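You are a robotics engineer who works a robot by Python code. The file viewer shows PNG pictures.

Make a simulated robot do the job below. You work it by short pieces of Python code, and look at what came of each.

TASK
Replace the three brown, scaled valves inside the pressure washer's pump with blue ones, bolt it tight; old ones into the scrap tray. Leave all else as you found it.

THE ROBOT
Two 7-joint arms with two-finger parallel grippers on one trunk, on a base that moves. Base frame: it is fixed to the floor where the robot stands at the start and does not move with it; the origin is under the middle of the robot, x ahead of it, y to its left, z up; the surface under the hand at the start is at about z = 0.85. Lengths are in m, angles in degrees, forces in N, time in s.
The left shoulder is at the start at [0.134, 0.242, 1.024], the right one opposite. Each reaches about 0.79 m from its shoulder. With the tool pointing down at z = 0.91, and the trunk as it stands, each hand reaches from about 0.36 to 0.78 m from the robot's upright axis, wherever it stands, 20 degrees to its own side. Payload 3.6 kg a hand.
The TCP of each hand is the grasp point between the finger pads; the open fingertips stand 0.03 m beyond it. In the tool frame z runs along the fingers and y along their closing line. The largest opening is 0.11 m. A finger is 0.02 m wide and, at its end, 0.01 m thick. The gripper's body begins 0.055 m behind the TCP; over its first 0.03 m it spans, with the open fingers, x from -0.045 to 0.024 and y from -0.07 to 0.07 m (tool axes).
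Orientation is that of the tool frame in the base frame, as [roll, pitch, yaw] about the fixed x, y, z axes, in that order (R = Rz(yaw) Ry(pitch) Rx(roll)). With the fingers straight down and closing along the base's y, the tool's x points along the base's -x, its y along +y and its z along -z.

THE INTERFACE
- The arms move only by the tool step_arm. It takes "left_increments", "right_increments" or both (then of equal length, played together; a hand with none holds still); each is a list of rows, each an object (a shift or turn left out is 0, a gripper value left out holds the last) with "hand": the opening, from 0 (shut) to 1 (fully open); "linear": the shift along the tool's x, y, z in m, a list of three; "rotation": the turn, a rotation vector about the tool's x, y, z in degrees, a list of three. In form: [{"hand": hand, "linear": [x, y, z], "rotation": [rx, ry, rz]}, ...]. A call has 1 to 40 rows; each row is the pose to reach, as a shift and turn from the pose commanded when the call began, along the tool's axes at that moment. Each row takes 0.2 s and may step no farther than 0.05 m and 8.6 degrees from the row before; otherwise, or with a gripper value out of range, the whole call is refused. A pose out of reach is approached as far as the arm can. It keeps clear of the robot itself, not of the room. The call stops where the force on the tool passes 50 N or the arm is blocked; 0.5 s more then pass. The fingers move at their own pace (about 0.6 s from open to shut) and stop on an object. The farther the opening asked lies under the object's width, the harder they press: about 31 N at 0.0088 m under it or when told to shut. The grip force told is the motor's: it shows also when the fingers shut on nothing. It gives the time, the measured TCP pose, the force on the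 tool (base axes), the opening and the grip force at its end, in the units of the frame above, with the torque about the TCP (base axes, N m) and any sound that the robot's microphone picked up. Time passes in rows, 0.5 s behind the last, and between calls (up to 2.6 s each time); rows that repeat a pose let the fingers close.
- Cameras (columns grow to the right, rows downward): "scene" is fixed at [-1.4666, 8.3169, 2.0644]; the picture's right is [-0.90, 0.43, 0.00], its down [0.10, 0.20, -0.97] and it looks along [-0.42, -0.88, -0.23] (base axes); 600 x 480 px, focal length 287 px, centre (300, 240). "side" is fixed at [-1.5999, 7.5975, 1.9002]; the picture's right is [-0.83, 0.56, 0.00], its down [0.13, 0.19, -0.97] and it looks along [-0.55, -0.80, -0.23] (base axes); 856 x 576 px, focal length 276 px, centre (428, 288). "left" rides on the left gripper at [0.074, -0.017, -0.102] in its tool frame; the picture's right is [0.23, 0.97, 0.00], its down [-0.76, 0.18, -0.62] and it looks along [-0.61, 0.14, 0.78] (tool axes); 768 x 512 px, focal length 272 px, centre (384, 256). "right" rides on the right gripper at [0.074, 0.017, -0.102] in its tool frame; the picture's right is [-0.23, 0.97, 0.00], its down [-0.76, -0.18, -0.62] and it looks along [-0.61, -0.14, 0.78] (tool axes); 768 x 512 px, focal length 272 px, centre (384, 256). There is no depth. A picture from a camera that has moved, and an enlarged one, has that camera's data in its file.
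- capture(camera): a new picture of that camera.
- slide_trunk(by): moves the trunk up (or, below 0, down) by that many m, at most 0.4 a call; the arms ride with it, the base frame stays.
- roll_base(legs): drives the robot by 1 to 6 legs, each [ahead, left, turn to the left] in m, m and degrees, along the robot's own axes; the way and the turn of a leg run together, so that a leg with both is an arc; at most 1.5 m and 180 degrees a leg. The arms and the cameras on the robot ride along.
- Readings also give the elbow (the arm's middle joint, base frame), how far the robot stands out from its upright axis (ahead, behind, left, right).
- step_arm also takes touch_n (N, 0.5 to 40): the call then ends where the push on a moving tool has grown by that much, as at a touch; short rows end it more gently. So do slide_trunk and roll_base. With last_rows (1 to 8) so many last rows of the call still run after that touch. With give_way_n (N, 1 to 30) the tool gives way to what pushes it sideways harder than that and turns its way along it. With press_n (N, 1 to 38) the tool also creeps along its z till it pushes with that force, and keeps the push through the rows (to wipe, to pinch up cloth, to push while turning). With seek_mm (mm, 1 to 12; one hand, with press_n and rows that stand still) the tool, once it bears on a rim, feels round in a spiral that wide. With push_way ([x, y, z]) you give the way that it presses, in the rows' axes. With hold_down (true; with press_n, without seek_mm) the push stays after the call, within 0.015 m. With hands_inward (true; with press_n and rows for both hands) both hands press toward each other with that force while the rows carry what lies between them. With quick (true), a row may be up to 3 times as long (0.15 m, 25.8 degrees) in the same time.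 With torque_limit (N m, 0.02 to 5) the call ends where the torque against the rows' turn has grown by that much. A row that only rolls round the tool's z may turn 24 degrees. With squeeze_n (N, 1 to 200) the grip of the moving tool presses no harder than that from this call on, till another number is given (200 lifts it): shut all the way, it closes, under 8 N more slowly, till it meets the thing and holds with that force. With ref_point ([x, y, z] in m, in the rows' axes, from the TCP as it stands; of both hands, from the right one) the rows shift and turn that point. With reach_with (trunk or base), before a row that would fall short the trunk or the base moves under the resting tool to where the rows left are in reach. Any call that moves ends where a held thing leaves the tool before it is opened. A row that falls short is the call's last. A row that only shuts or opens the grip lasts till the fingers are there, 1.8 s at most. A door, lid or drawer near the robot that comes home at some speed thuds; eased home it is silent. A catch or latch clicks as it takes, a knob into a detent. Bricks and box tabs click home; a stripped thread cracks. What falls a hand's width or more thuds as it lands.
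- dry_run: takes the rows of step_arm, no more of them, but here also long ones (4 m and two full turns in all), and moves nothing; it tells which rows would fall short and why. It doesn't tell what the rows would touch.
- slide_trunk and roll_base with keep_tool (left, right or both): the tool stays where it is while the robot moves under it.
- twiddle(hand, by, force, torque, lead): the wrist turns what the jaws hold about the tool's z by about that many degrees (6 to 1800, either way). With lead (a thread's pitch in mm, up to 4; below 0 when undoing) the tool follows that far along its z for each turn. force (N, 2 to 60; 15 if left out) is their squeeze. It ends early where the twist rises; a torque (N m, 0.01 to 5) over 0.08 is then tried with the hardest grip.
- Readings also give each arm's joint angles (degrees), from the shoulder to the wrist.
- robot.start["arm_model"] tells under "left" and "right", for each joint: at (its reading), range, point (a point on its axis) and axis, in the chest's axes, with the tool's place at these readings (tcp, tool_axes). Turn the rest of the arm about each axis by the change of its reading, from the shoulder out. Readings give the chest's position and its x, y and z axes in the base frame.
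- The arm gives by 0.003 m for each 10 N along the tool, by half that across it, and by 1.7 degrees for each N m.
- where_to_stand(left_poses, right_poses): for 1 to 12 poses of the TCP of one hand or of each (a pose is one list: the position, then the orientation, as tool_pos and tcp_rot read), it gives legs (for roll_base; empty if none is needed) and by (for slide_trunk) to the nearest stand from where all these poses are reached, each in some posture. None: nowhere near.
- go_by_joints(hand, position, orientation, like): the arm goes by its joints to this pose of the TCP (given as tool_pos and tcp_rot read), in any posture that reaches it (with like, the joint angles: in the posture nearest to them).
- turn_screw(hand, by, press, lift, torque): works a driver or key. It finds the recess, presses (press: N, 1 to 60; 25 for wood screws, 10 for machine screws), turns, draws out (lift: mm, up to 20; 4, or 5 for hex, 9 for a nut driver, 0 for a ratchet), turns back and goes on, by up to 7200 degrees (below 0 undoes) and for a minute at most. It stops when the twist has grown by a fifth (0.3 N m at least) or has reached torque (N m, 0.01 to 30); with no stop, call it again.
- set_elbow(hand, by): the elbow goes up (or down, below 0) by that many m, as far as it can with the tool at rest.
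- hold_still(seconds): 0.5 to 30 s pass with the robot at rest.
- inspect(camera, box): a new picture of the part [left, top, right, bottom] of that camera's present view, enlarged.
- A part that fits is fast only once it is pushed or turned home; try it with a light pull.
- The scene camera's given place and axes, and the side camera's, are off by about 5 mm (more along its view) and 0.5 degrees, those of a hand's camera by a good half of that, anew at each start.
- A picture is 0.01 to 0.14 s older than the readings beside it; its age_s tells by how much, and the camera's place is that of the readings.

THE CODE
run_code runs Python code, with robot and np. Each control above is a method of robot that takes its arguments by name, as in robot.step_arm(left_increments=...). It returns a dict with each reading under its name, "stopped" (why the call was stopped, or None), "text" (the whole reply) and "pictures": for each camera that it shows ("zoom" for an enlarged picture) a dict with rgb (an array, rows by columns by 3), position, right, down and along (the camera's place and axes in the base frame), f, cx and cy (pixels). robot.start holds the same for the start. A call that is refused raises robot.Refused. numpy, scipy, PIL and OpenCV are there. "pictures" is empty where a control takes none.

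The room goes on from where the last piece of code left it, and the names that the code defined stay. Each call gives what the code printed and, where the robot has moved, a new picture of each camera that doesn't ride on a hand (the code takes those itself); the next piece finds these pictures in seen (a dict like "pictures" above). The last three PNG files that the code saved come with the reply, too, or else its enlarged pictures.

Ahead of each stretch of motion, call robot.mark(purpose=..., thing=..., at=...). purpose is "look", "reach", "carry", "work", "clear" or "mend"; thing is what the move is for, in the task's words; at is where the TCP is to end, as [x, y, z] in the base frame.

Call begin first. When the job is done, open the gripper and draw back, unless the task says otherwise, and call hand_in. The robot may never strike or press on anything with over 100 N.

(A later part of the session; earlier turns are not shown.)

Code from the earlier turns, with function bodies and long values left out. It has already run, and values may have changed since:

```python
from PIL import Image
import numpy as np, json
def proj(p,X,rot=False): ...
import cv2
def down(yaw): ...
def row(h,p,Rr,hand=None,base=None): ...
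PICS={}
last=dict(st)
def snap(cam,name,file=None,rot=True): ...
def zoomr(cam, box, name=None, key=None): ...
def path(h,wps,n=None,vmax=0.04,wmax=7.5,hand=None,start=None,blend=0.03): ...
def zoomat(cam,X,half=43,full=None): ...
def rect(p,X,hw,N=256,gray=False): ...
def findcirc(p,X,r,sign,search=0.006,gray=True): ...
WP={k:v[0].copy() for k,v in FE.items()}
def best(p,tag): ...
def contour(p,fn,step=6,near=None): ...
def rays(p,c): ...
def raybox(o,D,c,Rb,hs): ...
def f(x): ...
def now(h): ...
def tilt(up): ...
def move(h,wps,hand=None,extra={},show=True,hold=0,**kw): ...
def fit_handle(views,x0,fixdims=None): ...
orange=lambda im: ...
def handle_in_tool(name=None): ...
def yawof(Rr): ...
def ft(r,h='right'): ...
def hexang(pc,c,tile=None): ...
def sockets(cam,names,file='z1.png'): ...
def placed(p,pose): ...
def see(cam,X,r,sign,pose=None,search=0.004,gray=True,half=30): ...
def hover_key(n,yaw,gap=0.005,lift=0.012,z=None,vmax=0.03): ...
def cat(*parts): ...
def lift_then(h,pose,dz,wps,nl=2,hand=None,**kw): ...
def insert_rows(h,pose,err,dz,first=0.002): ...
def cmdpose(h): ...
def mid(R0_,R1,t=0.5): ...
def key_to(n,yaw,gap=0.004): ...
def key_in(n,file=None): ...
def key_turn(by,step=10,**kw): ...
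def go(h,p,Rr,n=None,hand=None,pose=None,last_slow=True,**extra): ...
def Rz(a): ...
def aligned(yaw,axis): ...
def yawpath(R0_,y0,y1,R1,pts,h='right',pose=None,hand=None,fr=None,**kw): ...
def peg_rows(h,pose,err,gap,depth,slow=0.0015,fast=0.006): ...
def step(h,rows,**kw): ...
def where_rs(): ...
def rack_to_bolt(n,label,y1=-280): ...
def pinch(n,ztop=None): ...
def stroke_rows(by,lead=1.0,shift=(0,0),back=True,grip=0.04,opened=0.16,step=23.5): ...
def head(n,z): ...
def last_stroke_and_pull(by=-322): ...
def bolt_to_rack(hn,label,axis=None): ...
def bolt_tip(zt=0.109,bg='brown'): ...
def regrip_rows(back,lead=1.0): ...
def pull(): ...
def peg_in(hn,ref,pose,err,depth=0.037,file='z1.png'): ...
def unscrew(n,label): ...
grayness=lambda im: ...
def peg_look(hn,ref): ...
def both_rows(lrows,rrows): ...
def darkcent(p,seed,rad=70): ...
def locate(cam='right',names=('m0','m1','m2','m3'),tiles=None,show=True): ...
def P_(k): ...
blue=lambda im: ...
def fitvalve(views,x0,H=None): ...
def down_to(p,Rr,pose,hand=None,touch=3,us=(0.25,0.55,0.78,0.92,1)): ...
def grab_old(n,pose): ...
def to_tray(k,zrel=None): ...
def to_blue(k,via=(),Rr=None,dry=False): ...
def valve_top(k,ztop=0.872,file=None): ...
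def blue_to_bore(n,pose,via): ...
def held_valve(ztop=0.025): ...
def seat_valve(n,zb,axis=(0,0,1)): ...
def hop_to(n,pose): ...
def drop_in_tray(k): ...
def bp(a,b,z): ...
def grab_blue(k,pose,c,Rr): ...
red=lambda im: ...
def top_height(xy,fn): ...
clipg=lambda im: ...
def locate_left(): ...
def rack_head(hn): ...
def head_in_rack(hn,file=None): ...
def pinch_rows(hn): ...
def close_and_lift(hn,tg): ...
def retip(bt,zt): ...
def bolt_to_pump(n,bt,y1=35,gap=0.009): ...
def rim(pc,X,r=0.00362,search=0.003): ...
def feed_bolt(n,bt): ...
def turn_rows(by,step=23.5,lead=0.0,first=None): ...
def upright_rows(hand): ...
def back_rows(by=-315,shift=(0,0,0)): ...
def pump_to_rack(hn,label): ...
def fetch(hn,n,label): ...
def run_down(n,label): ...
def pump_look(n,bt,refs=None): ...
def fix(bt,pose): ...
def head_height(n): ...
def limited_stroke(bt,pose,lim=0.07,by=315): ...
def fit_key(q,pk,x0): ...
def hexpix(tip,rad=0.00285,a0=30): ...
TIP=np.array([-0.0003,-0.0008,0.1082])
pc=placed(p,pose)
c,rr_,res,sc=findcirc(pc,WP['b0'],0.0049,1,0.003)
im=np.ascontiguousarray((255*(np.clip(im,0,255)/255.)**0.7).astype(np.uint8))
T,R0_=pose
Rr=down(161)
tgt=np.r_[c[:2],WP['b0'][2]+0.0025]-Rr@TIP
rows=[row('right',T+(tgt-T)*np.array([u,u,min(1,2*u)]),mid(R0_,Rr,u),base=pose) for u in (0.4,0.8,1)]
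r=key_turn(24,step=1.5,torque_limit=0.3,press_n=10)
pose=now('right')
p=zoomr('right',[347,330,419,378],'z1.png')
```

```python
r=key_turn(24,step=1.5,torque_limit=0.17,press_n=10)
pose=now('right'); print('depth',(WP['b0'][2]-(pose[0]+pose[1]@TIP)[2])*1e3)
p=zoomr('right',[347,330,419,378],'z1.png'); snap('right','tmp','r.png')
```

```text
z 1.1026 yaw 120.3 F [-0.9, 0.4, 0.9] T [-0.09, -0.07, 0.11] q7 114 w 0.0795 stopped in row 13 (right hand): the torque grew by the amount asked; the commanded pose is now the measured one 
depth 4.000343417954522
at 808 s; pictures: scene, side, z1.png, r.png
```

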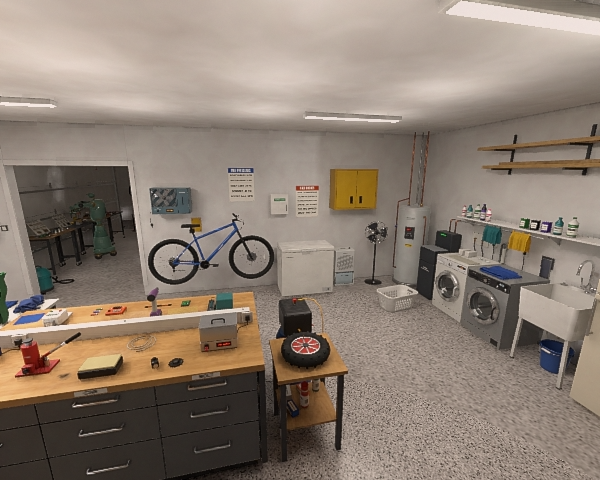

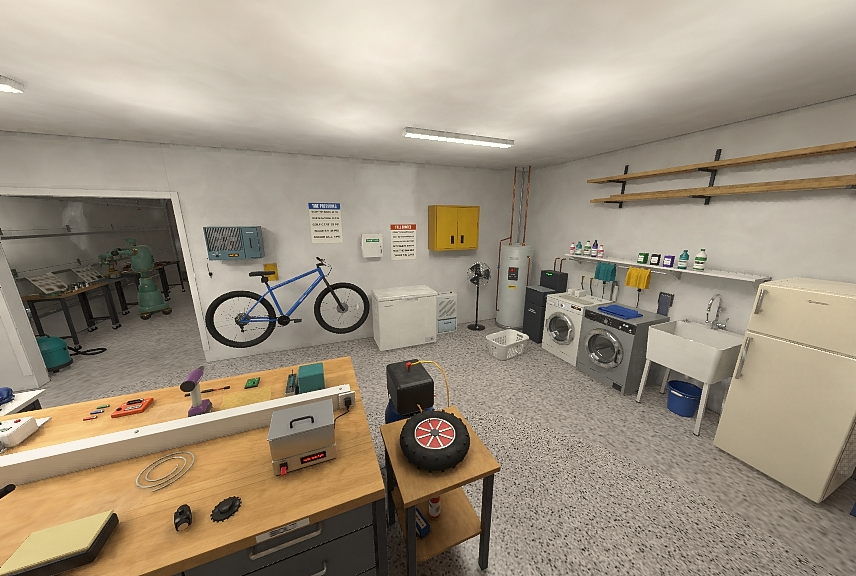

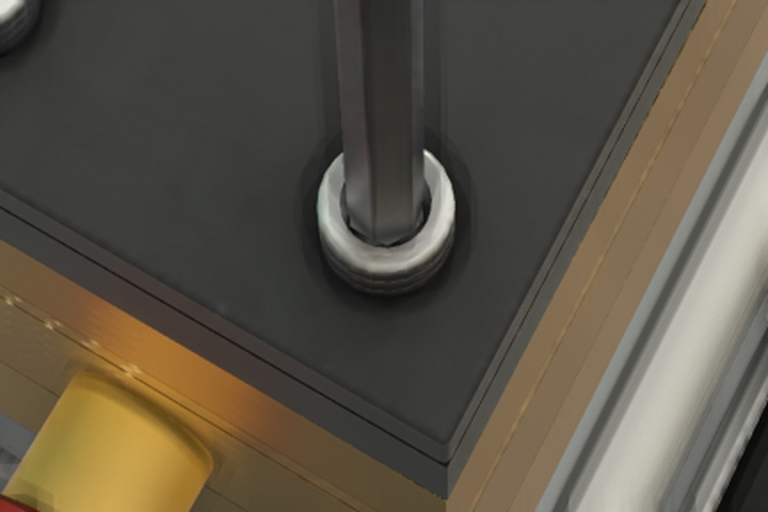

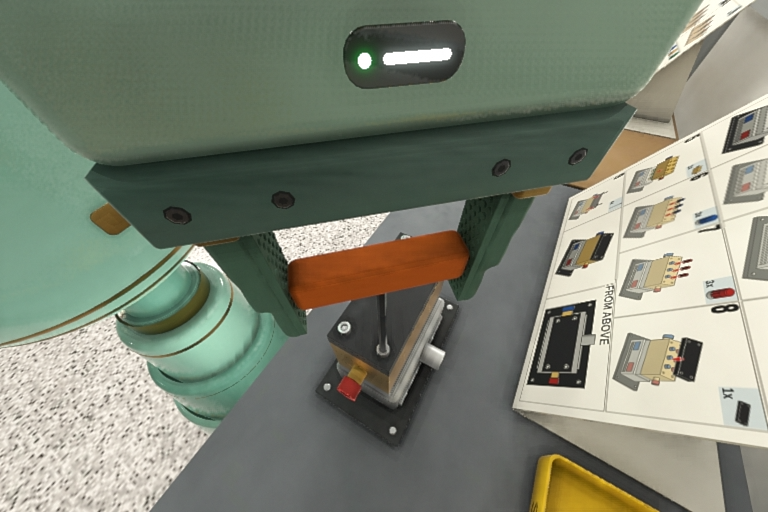

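```python
robot.mark(purpose='work',thing='cover bolt 3 (diagonal): set the key in and tighten',at=(WP['b2']+[0,0,0.1045]).tolist())
key_to('b2',180)
d=key_in('b2','z1.png')
so=sockets('right',['b0','b1','b3'],'z2.png')
```

```text
z 1.1144 yaw 161.0 F [0.4, 0.5, -0.4] T [-0.03, 0.0, -0.01] q7 78 w 0.0001 stopped in row 10 (right hand): the held thing left the tool; the commanded pose is now the measured one ['heard: thud']
err mm [-4.718  35.9751 -8.1343] r 4.87 0.02
Traceback (most recent call last):
  File "code113", line 3, in <module>
    d=key_in('b2','z1.png')
  File "code32", line 15, in key_in
    print('err mm',(c-tip)*1e3,'r',round(rr_*1e3,2),round(res,2)); assert np.hypot(*(c-tip)[:2])<0.004
                                                                          ^^^^^^^^^^^^^^^^^^^^^^^^^^^^
AssertionError
at 813 s; pictures: scene, side, 1789_zoom.png
```

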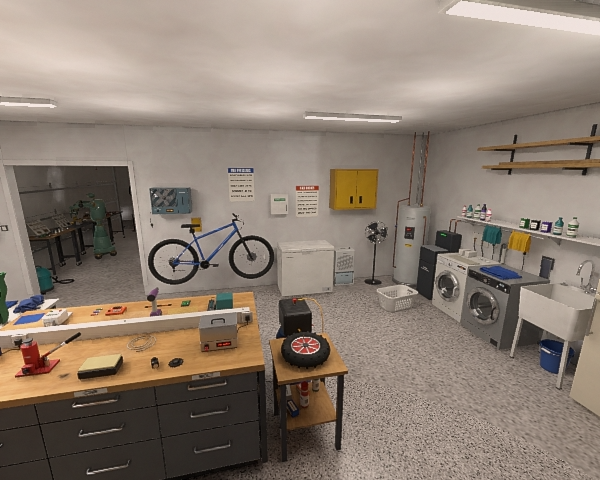

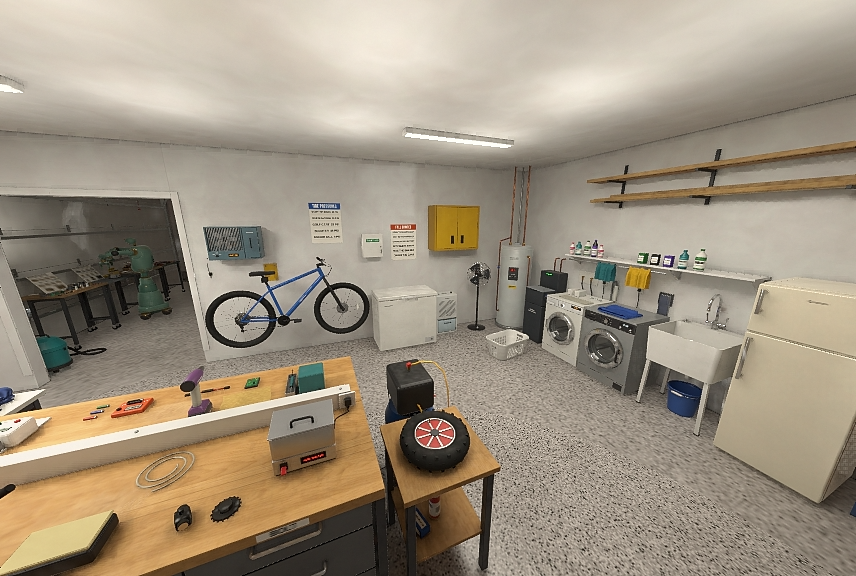

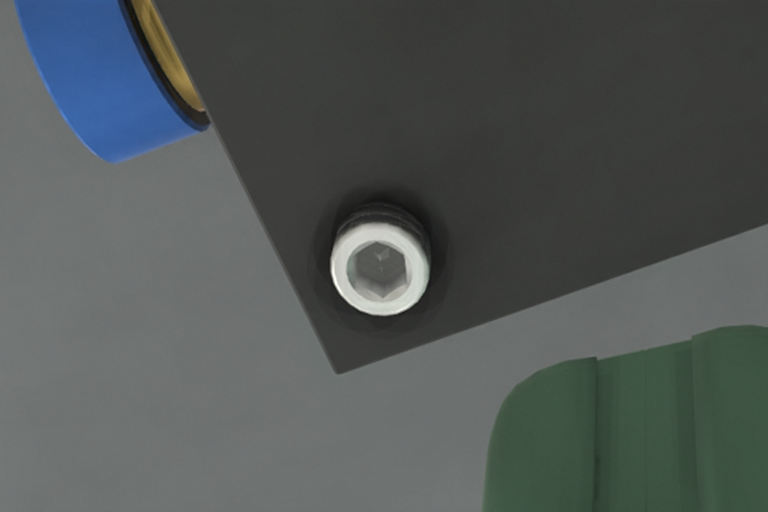

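```python
print(last['text'])
snap('right','drop_r','r.png'); snap('left','drop_l','l.png')
z=robot.inspect(camera='scene',box=[60,220,150,292]); Image.fromarray(np.asarray(z['pictures']['zoom']['rgb']).astype(np.uint8)).save('z1.png')
```

```text
clock: 810.7
left_tool_pos: [0.4188, 0.4281, 1.0865]
left_tcp_rot: [-179.8, 0.0, -101.9]
left_contact_force: [0.0, -0.9, 0.3]
left_wrist_torque: [0.03, -0.04, 0.02]
left_grip_width: 0.0769
left_grip_force: 0.0
left_joint angles: [106.1, 66.5, -113.6, 115.4, -117.8, 92.1, -81.5]
left_elbow: [0.208, 0.6151, 1.3435]
right_tool_pos: [0.4096, 0.1366, 1.1144]
right_tcp_rot: [179.5, -0.2, -19.0]
right_contact_force: [0.4, 0.5, -0.4]
right_wrist_torque: [-0.03, 0.0, -0.01]
right_grip_width: 0.0001
right_grip_force: 18.1
right_joint angles: [99.9, 5.9, -100.1, 95.3, -113.4, 96.6, 78.1]
right_elbow: [0.3719, -0.1431, 1.3488]
right joints allow a turn about the tool's z of: [120.0, -250.0]
trunk travel left (down, up): [-0.434, 0.329]
robot x, y, heading: [0.0209, 0.102, -0.2]
stands out: [0.48, 0.294, 0.589, 0.308]
chest position: [0.0395, 0.0997, 1.3199]
chest axes: [[0.9985, 0.0014, -0.0549], [-0.0014, 1.0, 0.0003], [0.0549, -0.0003, 0.9985]]
heard: thud
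stops so far: 1, the hardest at 69 N
stopped in row 10 (right hand): the held thing left the tool; the commanded pose is now the measured one
at 813 s; pictures: r.png, l.png, z1.png
```

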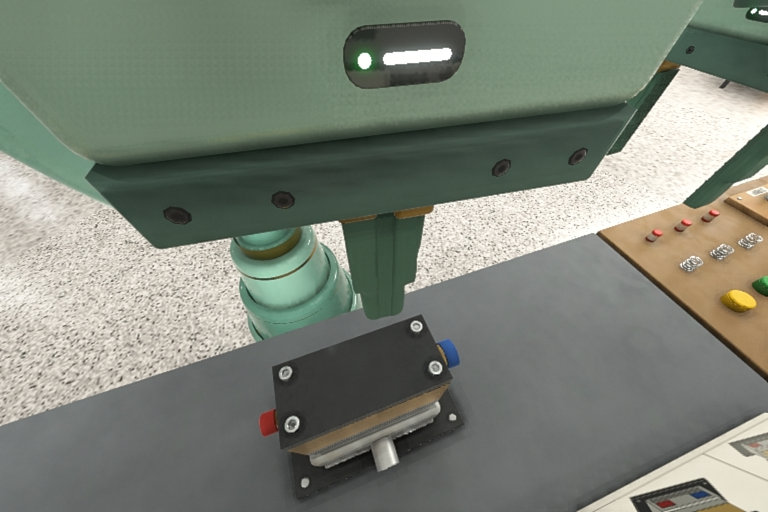

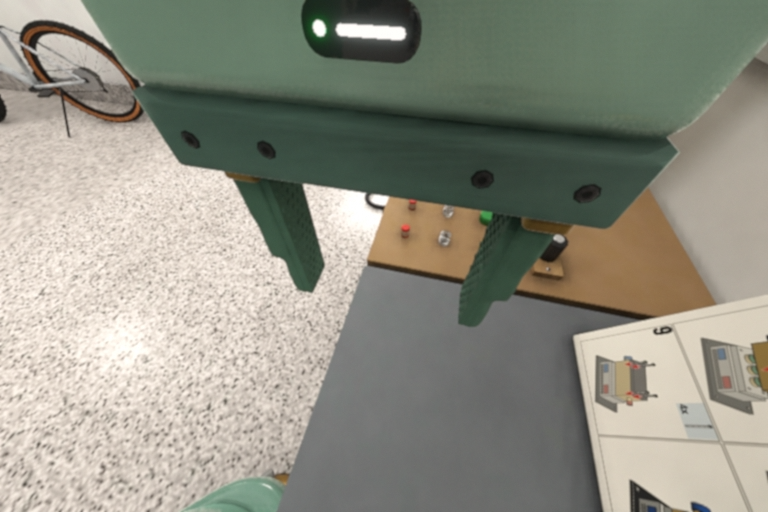

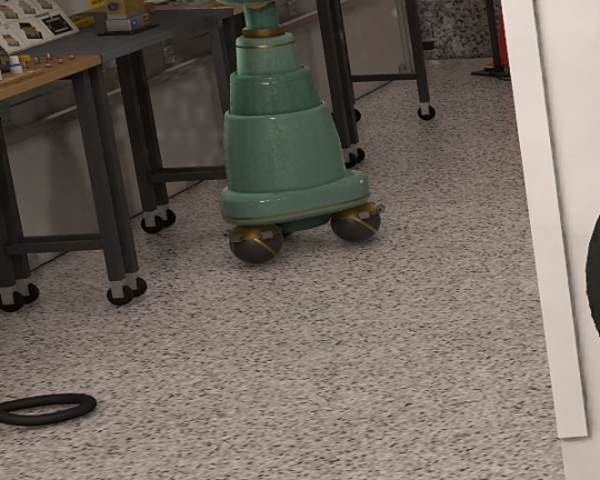

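```python
def zf(cam,box,f,scale=2):
    z=robot.inspect(camera=cam,box=box); p=z['pictures']['zoom']
    im=Image.fromarray(np.asarray(p['rgb']).astype(np.uint8)); im=im.resize((im.width*scale,im.height*scale),Image.LANCZOS)
    a=np.asarray(im).astype(float); a=(255*(a/255)**0.7).astype(np.uint8); Image.fromarray(a).save(f); return p
p1=zf('scene',[65,210,105,242],'z1.png')
p2=zf('side',[100,255,154,291],'z2.png')
p3=zf('side',[100,285,190,345],'z3.png')
```

```text
at 813 s; pictures: z1.png, z2.png, z3.png
```

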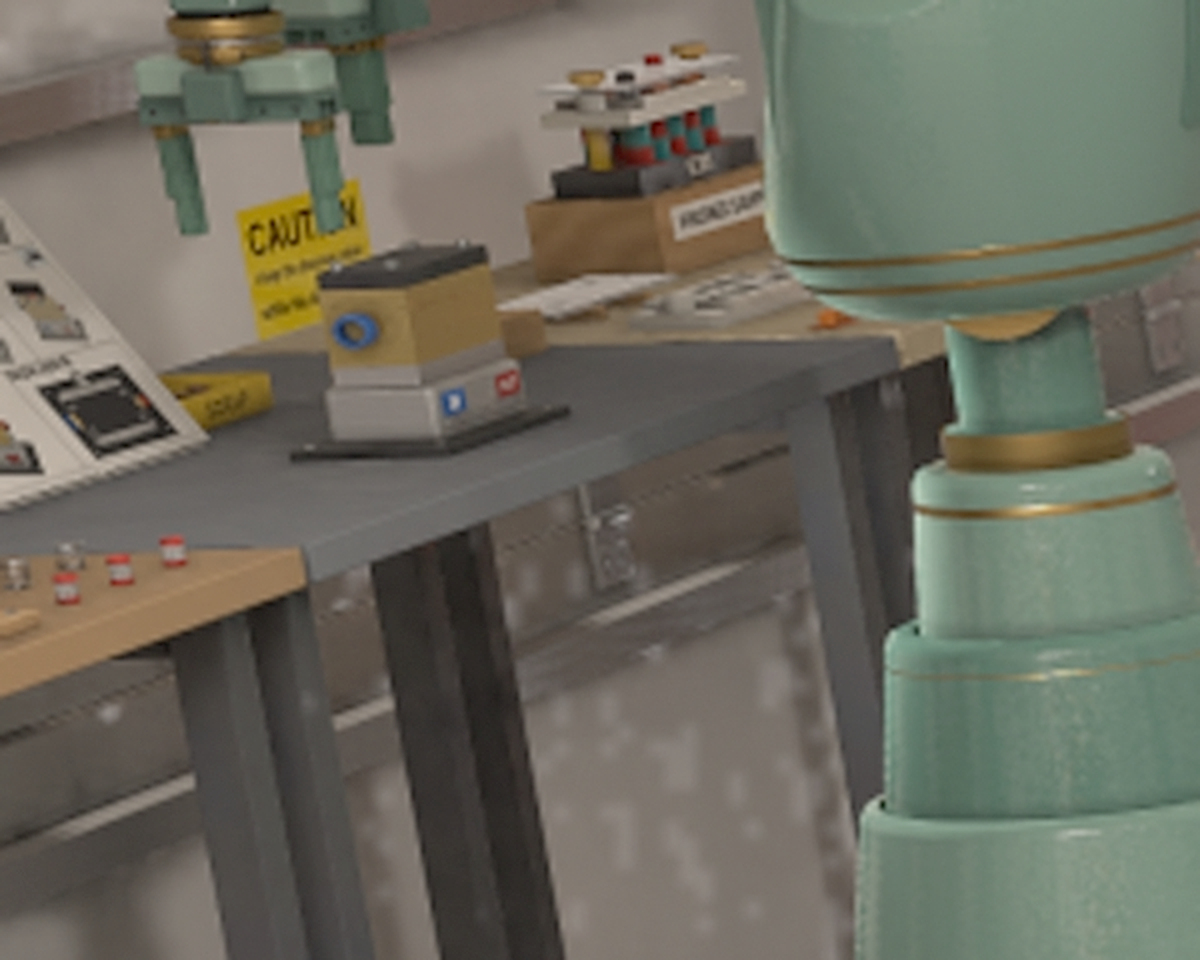

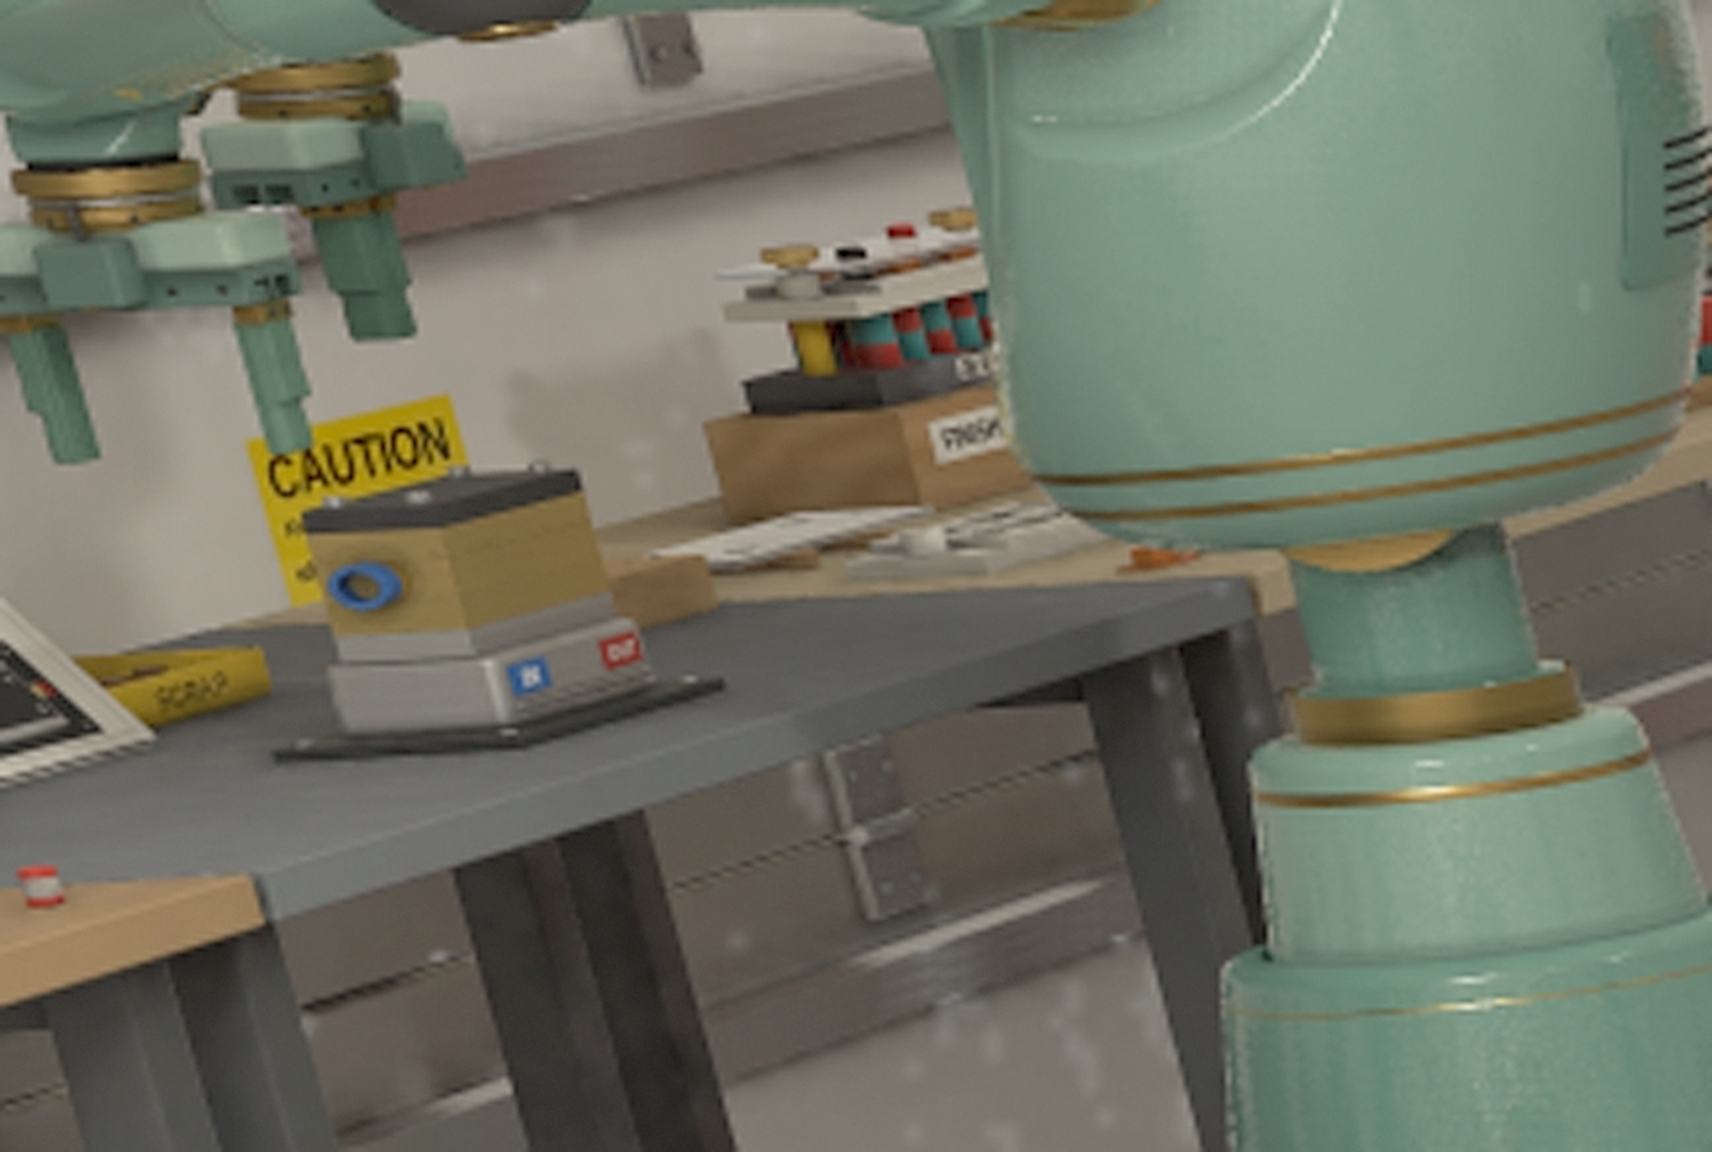

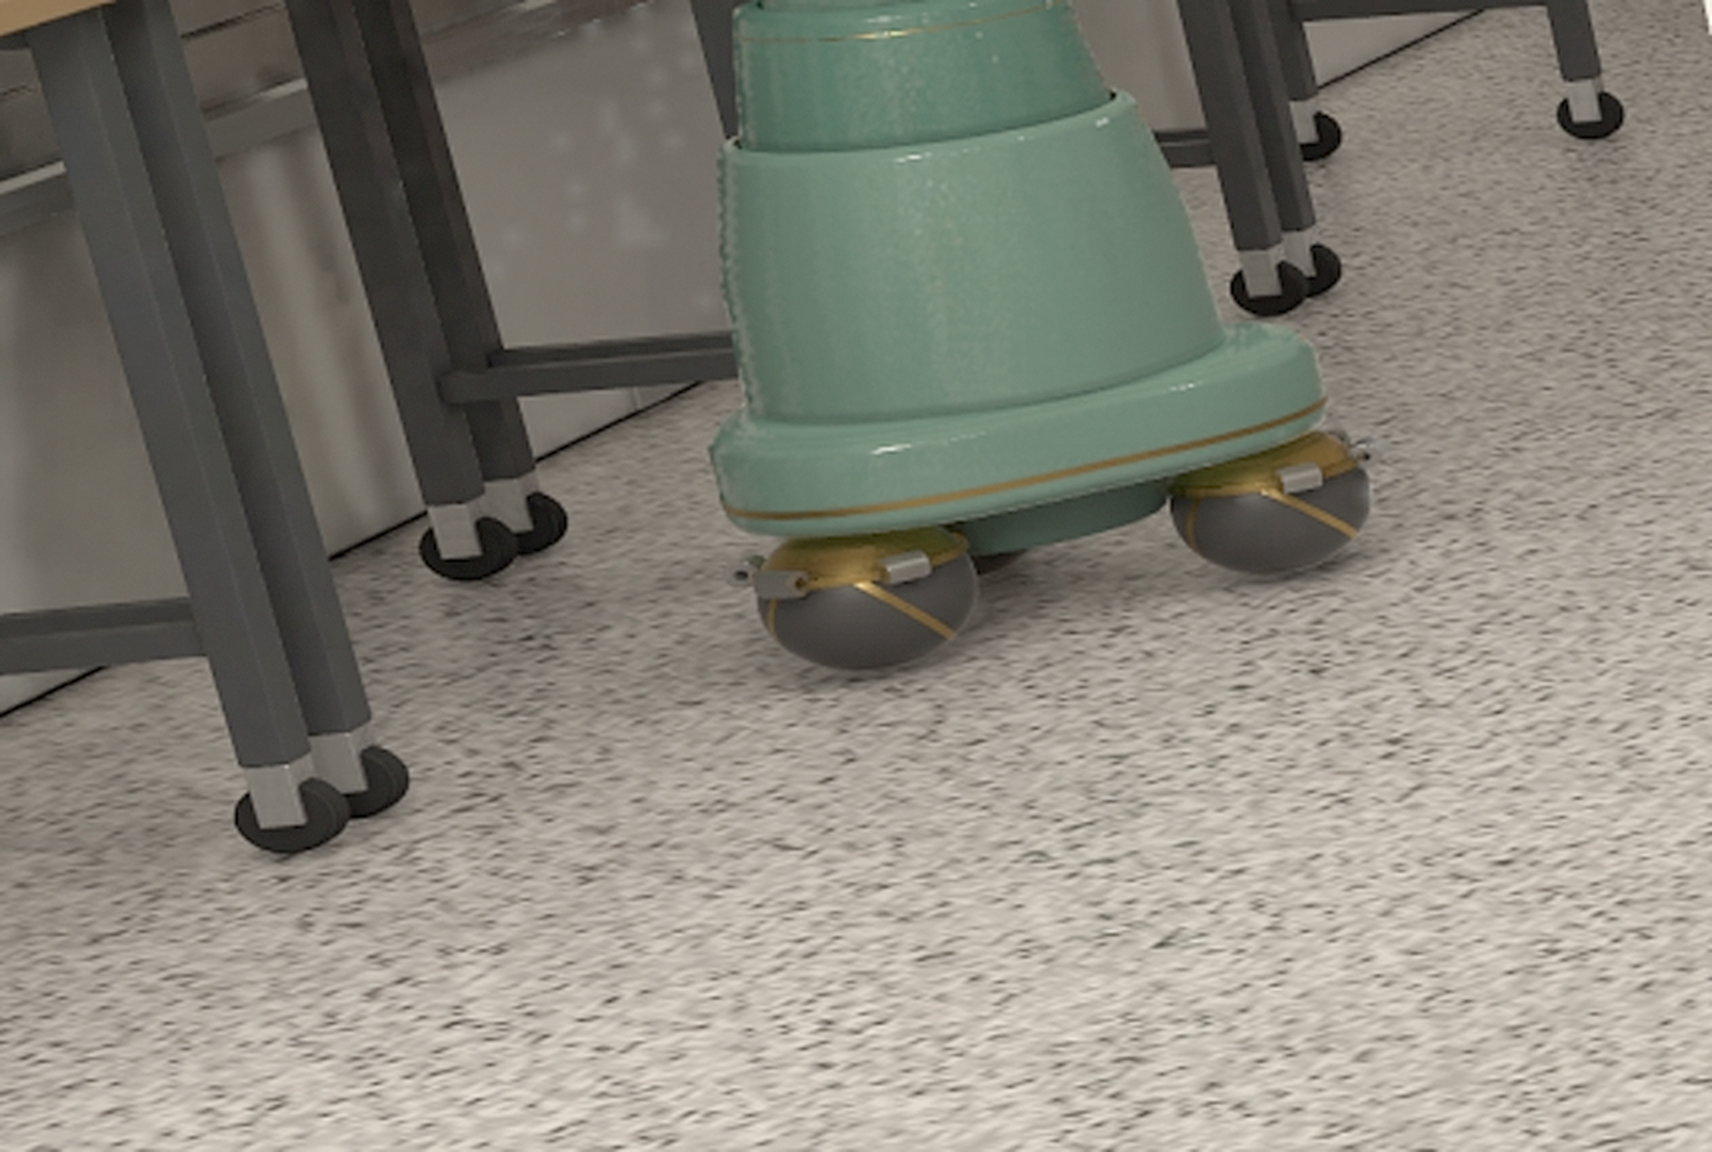

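```python
pa=zf('scene',[85,214,100,226],'z1.png',1)
pb=zf('side',[127,266,145,278],'z2.png',1)
print(list(PICS.keys()))
def rayof(p,u,v):
    d=np.array(p['along'])+np.array(p['right'])*(u-p['cx'])/p['f']+np.array(p['down'])*(v-p['cy'])/p['f']; return np.array(p['position']),d/np.linalg.norm(d)
for p,(u,v) in((p1,(830/2,318/2)),(p2,(1160/2,557/2))):
    o,d=rayof(p,u,v); print(o+d*(0.86-o[2])/d[2])
# reference: pump cover corner c2 for bias
for p in (p1,p2):
    for n in('c1','c2','rc2'): print(n,np.array(proj(p,WP[n]))*2)
```

```text
['L0', 'R0', 'L1', 'R1', 'L1pump', 'L2', 'R2', 'R2key', 'L3', 'R3', 'R3f1', 'R3f2', 'R3key', 'R3s1', 'R3s2', 'R3v3', 'R4', 'R4key', 'R5', 'R5tip', 'L5', 'R5tip2', 'R6', 'R7', 'L6', 'R8', 'R8f', 'R8c', 'R9', 'R10', 'R10b', 'R10t', 'R11', 'R12', 'R13', 'R13v2', 'R13v3', 'L7', 'L8c', 'L9', 'L9f', 'R14', 'L9a', 'L9b', 'L10', 'L10a', 'L10b', 'L11a', 'L11b', 'L12', 'L12a', 'R15', 'R15m', 'R15v', 'R15v1', 'R16', 'R16v', 'R17', 'R18', 'R18v', 'R19', 'R20', 'R20v', 'R21', 'R22', 'R23', 'R24', 'R25', 'R26m', 'R27', 'R28', 'R30key', 'R30', 'tmp', 'drop_r', 'drop_l']
[ 0.2823 -0.7917  0.86  ]
[ 0.2492 -0.5423  0.86  ]
c1 [446.8077 314.9694]
c2 [360.6036 341.3477]
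rc2 [501.4151 377.6726]
c1 [536.9996 509.6165]
c2 [390.9987 546.2625]
rc2 [663.8212 593.5348]
at 813 s; pictures: z1.png, z2.png
```

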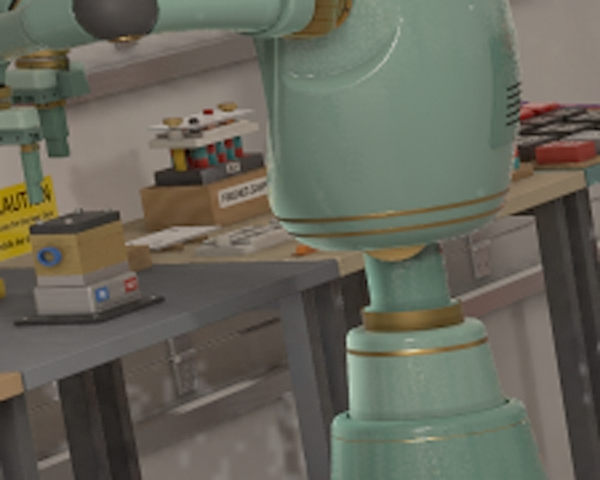

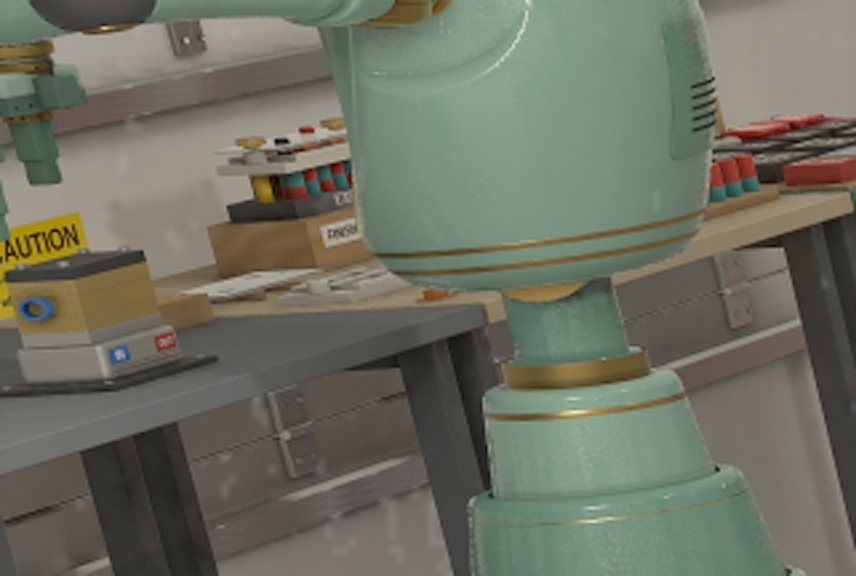

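```python
X=np.array([0.23,-0.5,0.85])
ims=[]
for k,p in PICS.items():
    if p.get('cam')=='right' and abs(p['f']-272)<5:
        u,v=proj(p,X); 
        if 0<u<768 and 0<v<512 and (X-np.array(p['position']))@np.array(p['along'])>0: print(k,round(u),round(v),np.round(p['position'],2))
for k,f in (('R30','z1.png'),('R2','z2.png'),('tmp','z3.png')):
    Image.fromarray(np.asarray(PICS[k]['rgb']).astype(np.uint8)).rotate(180).save(f)
```

```text
R3 315 308 [ 0.48 -0.24  1.15]
R4 631 272 [ 0.53 -0.34  1.06]
R7 492 362 [0.47 0.11 1.21]
R8 554 373 [0.48 0.1  1.14]
R11 344 398 [ 0.53 -0.06  1.1 ]
R13 319 350 [ 0.5  -0.18  1.1 ]
R14 339 361 [ 0.52 -0.1   1.13]
R18 653 406 [ 0.72 -0.33  1.02]
R19 191 411 [ 0.69 -0.23  1.02]
R27 342 401 [ 0.53 -0.06  1.08]
R30 603 249 [ 0.52 -0.35  1.11]
at 813 s; pictures: z1.png, z2.png, z3.png
```

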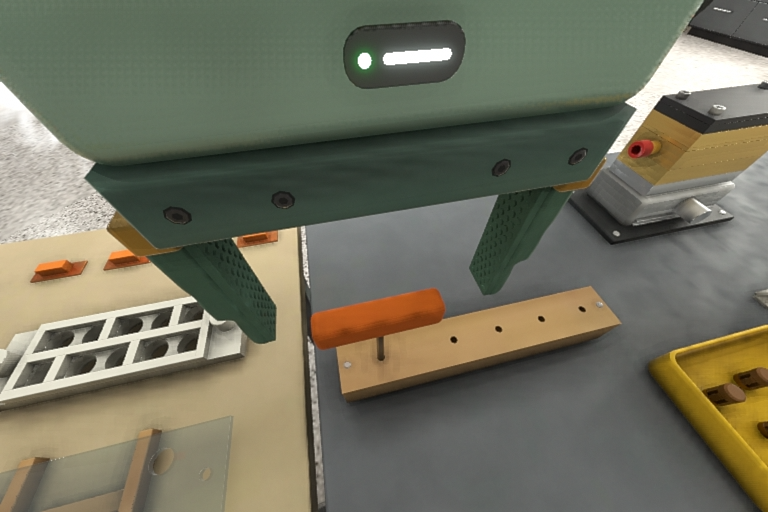

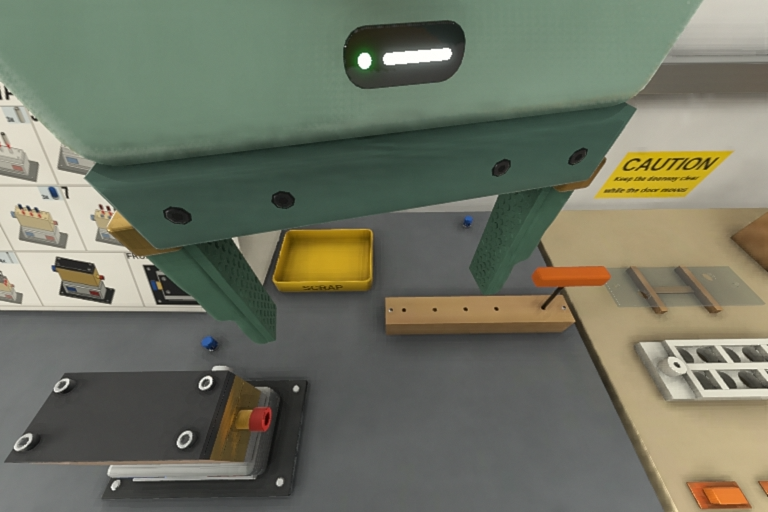

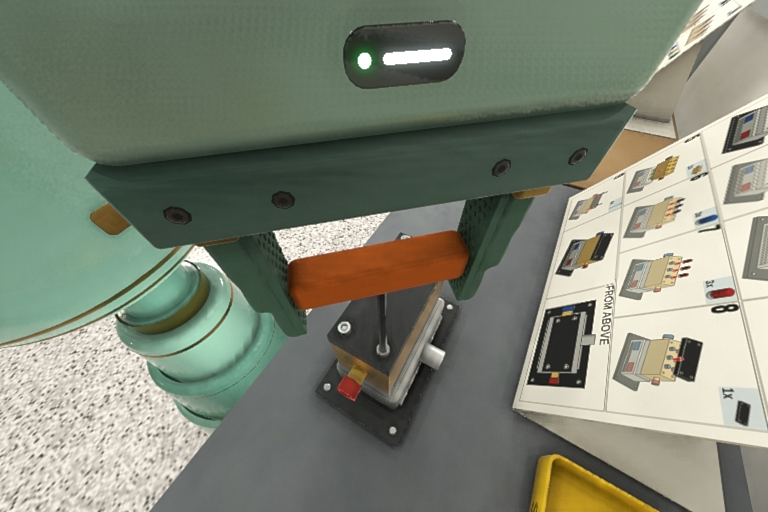

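```python
def orange(rgb):
    h=cv2.cvtColor(np.asarray(rgb).astype(np.uint8),cv2.COLOR_RGB2HSV)
    return (h[...,0]>=5)&(h[...,0]<=14)&(h[...,1]>175)&(h[...,2]>60)
def search(cam,boxes,minpx=25):
    hits=[]
    for b in boxes:
        p=robot.inspect(camera=cam,box=list(map(int,b)))['pictures']['zoom']
        m=orange(p['rgb']).astype(np.uint8); n,l,st,ce=cv2.connectedComponentsWithStats(m)
        for k in range(1,n):
            if st[k,4]>=minpx:
                o,d=rayof(p,*ce[k]); H,W=m.shape
                fu=b[0]+ce[k][0]/W*(b[2]-b[0]); fv=b[1]+ce[k][1]/H*(b[3]-b[1])
                print(cam,'px',round(fu),round(fv),'n',st[k,4],'floor',np.round(o+d*(0.01-o[2])/d[2],2) if d[2]<0 else None,'bench',np.round(o+d*(0.86-o[2])/d[2],2) if d[2]<0 else None)
                hits.append((cam,b,p,ce[k]))
    return hits
H=[]
for cam in('right','left'):
    H+=search(cam,[(x,y,x+256,y+171) for x in(0,256,512) for y in(0,170,341)])
H+=search('scene',[(x,y,x+100,y+80) for x in(0,80) for y in(190,250)],8)
H+=search('side',[(x,y,x+143,y+96) for x in(0,100) for y in(240,310)],8)
p=zoomr('right',[200,200,440,360],'z1.png')
zf('scene',[50,225,150,305],'z2.png',2);
```

```text
left px 363 275 n 40 floor [0.52 1.44 0.01] bench [0.45 0.66 0.86]
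left px 663 399 n 531 floor [-2.29  2.98  0.01] bench [-0.34  1.09  0.86]
left px 733 445 n 274 floor [-3.98  4.19  0.01] bench [-0.81  1.42  0.86]
left px 719 480 n 377 floor [-5.09  5.78  0.01] bench [-1.12  1.87  0.86]
left px 739 474 n 47 floor [-5.13  5.44  0.01] bench [-1.13  1.77  0.86]
scene px 93 221 n 11 floor [ 1.52 -7.21  0.01] bench [ 0.28 -0.78  0.86]
scene px 97 315 n 14 floor [-0.4   3.47  0.01] bench [-0.84  5.47  0.86]
scene px 93 315 n 68 floor [-0.35  3.46  0.01] bench [-0.81  5.47  0.86]
scene px 93 221 n 12 floor [ 1.52 -7.2   0.01] bench [ 0.28 -0.78  0.86]
scene px 166 306 n 17 floor [-1.34  3.57  0.01] bench [-1.39  5.54  0.86]
scene px 118 312 n 2445 floor [-0.67  3.49  0.01] bench [-1.    5.49  0.86]
scene px 151 307 n 11 floor [-1.12  3.52  0.01] bench [-1.26  5.51  0.86]
scene px 110 312 n 165 floor [-0.55  3.43  0.01] bench [-0.93  5.45  0.86]
scene px 117 312 n 8 floor [-0.65  3.47  0.01] bench [-0.99  5.48  0.86]
scene px 97 315 n 14 floor [-0.4   3.47  0.01] bench [-0.84  5.47  0.86]
scene px 93 315 n 71 floor [-0.35  3.46  0.01] bench [-0.81  5.47  0.86]
side px 136 272 n 21 floor [ 1.77 -7.2   0.01] bench [ 0.25 -0.55  0.86]
side px 99 284 n 8 floor [ 2.16 -5.04  0.01] bench [0.47 0.64 0.86]
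side px 96 285 n 8 floor [ 2.18 -4.91  0.01] bench [0.48 0.72 0.86]
side px 136 404 n 546 floor [-0.47  3.73  0.01] bench [-0.98  5.47  0.86]
side px 127 404 n 14 floor [-0.39  3.68  0.01] bench [-0.93  5.44  0.86]
side px 143 406 n 16 floor [-0.53  3.81  0.01] bench [-1.01  5.51  0.86]
side px 137 272 n 11 floor [ 1.76 -7.2   0.01] bench [ 0.25 -0.55  0.86]
side px 101 283 n 9 floor [ 2.13 -5.16  0.01] bench [0.45 0.58 0.86]
side px 219 390 n 35 floor [-1.19  3.91  0.01] bench [-1.38  5.57  0.86]
side px 215 390 n 14 floor [-1.15  3.9   0.01] bench [-1.35  5.56  0.86]
side px 201 393 n 19 floor [-1.03  3.87  0.01] bench [-1.28  5.55  0.86]
side px 150 402 n 1316 floor [-0.58  3.77  0.01] bench [-1.04  5.49  0.86]
side px 138 403 n 801 floor [-0.49  3.72  0.01] bench [-0.99  5.46  0.86]
side px 127 404 n 16 floor [-0.39  3.69  0.01] bench [-0.93  5.44  0.86]
side px 143 405 n 38 floor [-0.53  3.79  0.01] bench [-1.01  5.5   0.86]
at 813 s; pictures: z1.png, z2.png
```

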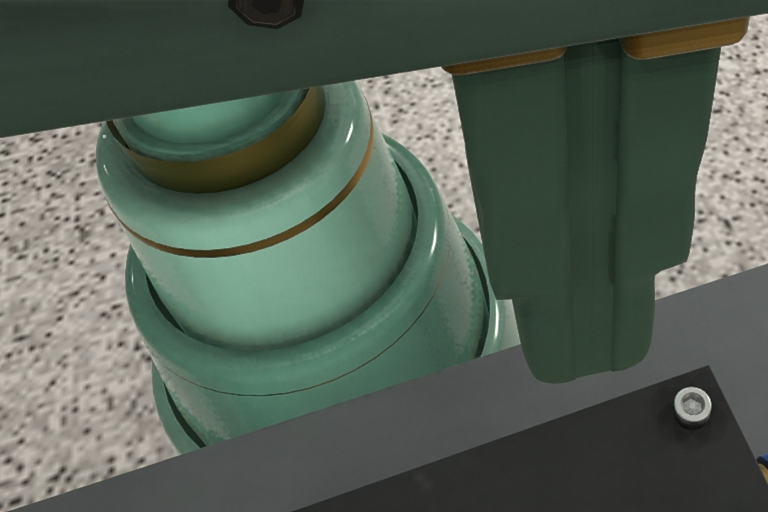

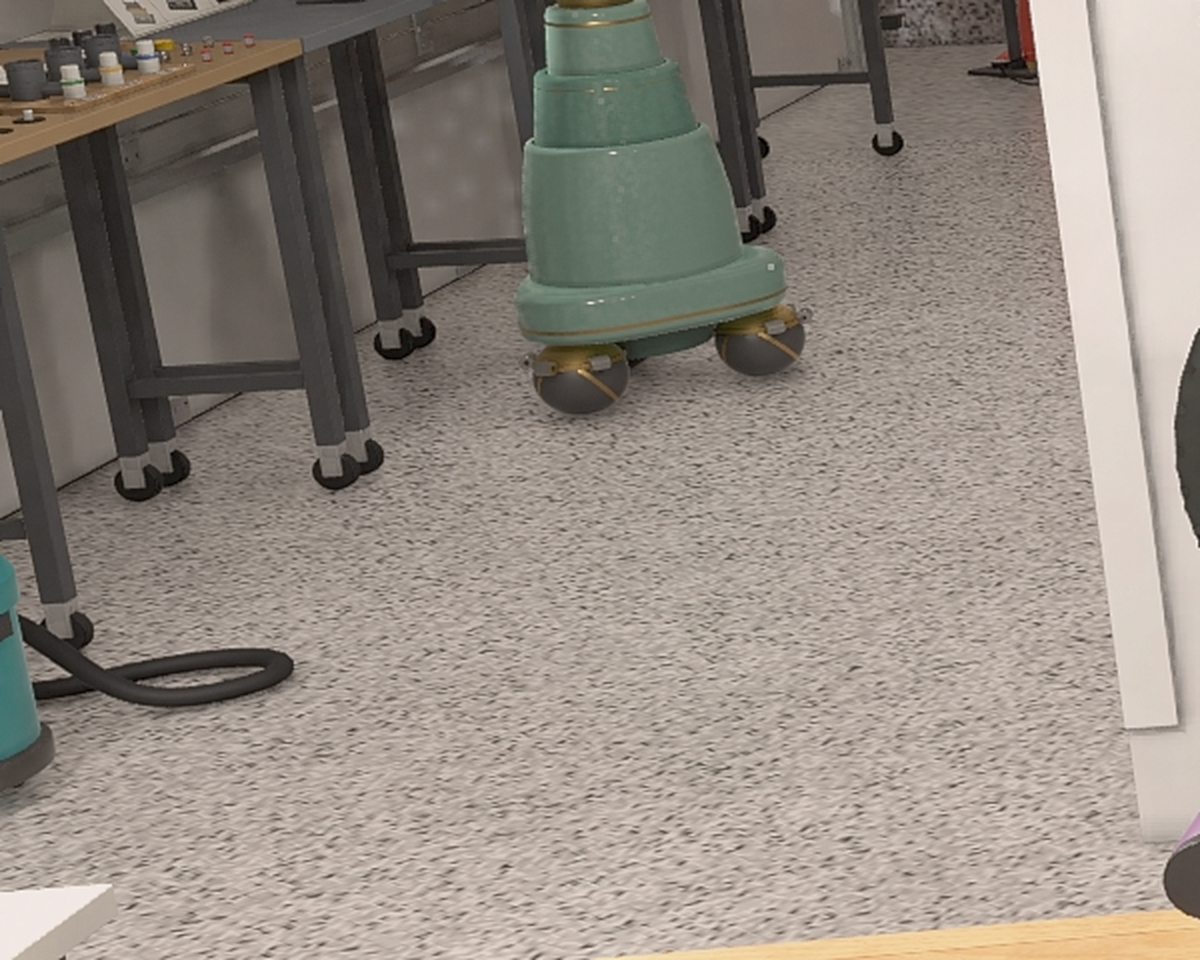

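```python
pose=now('right'); tgt=np.array([0.36,0.0,1.22]); Rr=down(-110)
robot.mark(purpose='mend',thing='find the dropped hex key',at=tgt.tolist())
rows=path('right',[(tgt,Rr)],hand=1.0,start=pose); print(len(rows),robot.dry_run(right_increments=rows)['text'])
r=step('right',rows)
snap('right','find1','r.png')
H=search('right',[(x,y,x+256,y+171) for x in(0,256,512) for y in(0,170,341)])
```

```text
14 every row is in reach
z 1.2199 yaw -110.0 F [-0.2, -0.5, 0.0] T [0.01, -0.01, 0.02] q7 -15 w 0.1092   | off mm [ 1.2 -0.2 -0.1] deg [ 0.29 -0.07  0.07]
right px 428 285 n 766 floor [-0.05 -1.17  0.01] bench [ 0.24 -0.37  0.86]
at 816 s; pictures: scene, side, r.png
```

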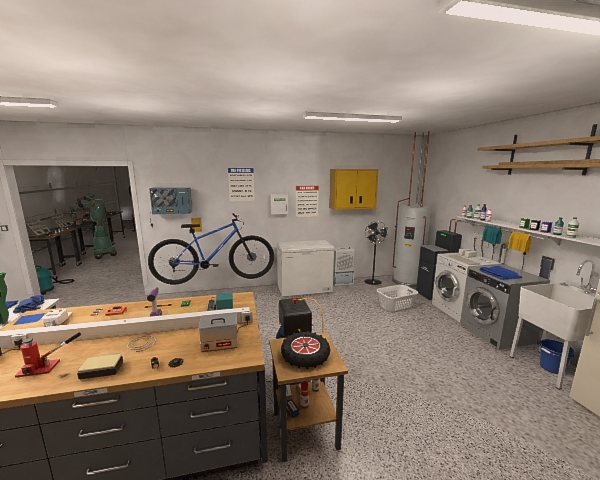

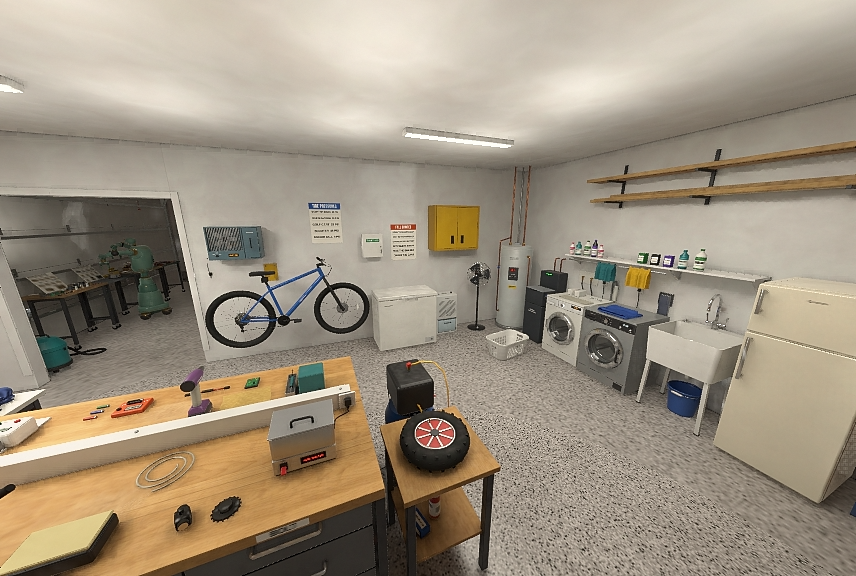

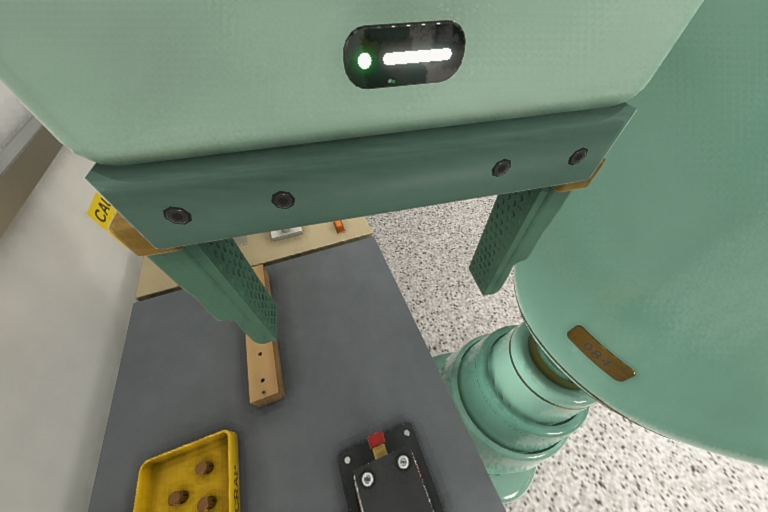

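```python
p=zoomr('right',[380,312,680,512],'z1.png')
zf('scene',[72,236,112,268],'z2.png',2)
zf('side',[118,290,172,326],'z3.png',2);
```

```text
at 816 s; pictures: z1.png, z2.png, z3.png
```

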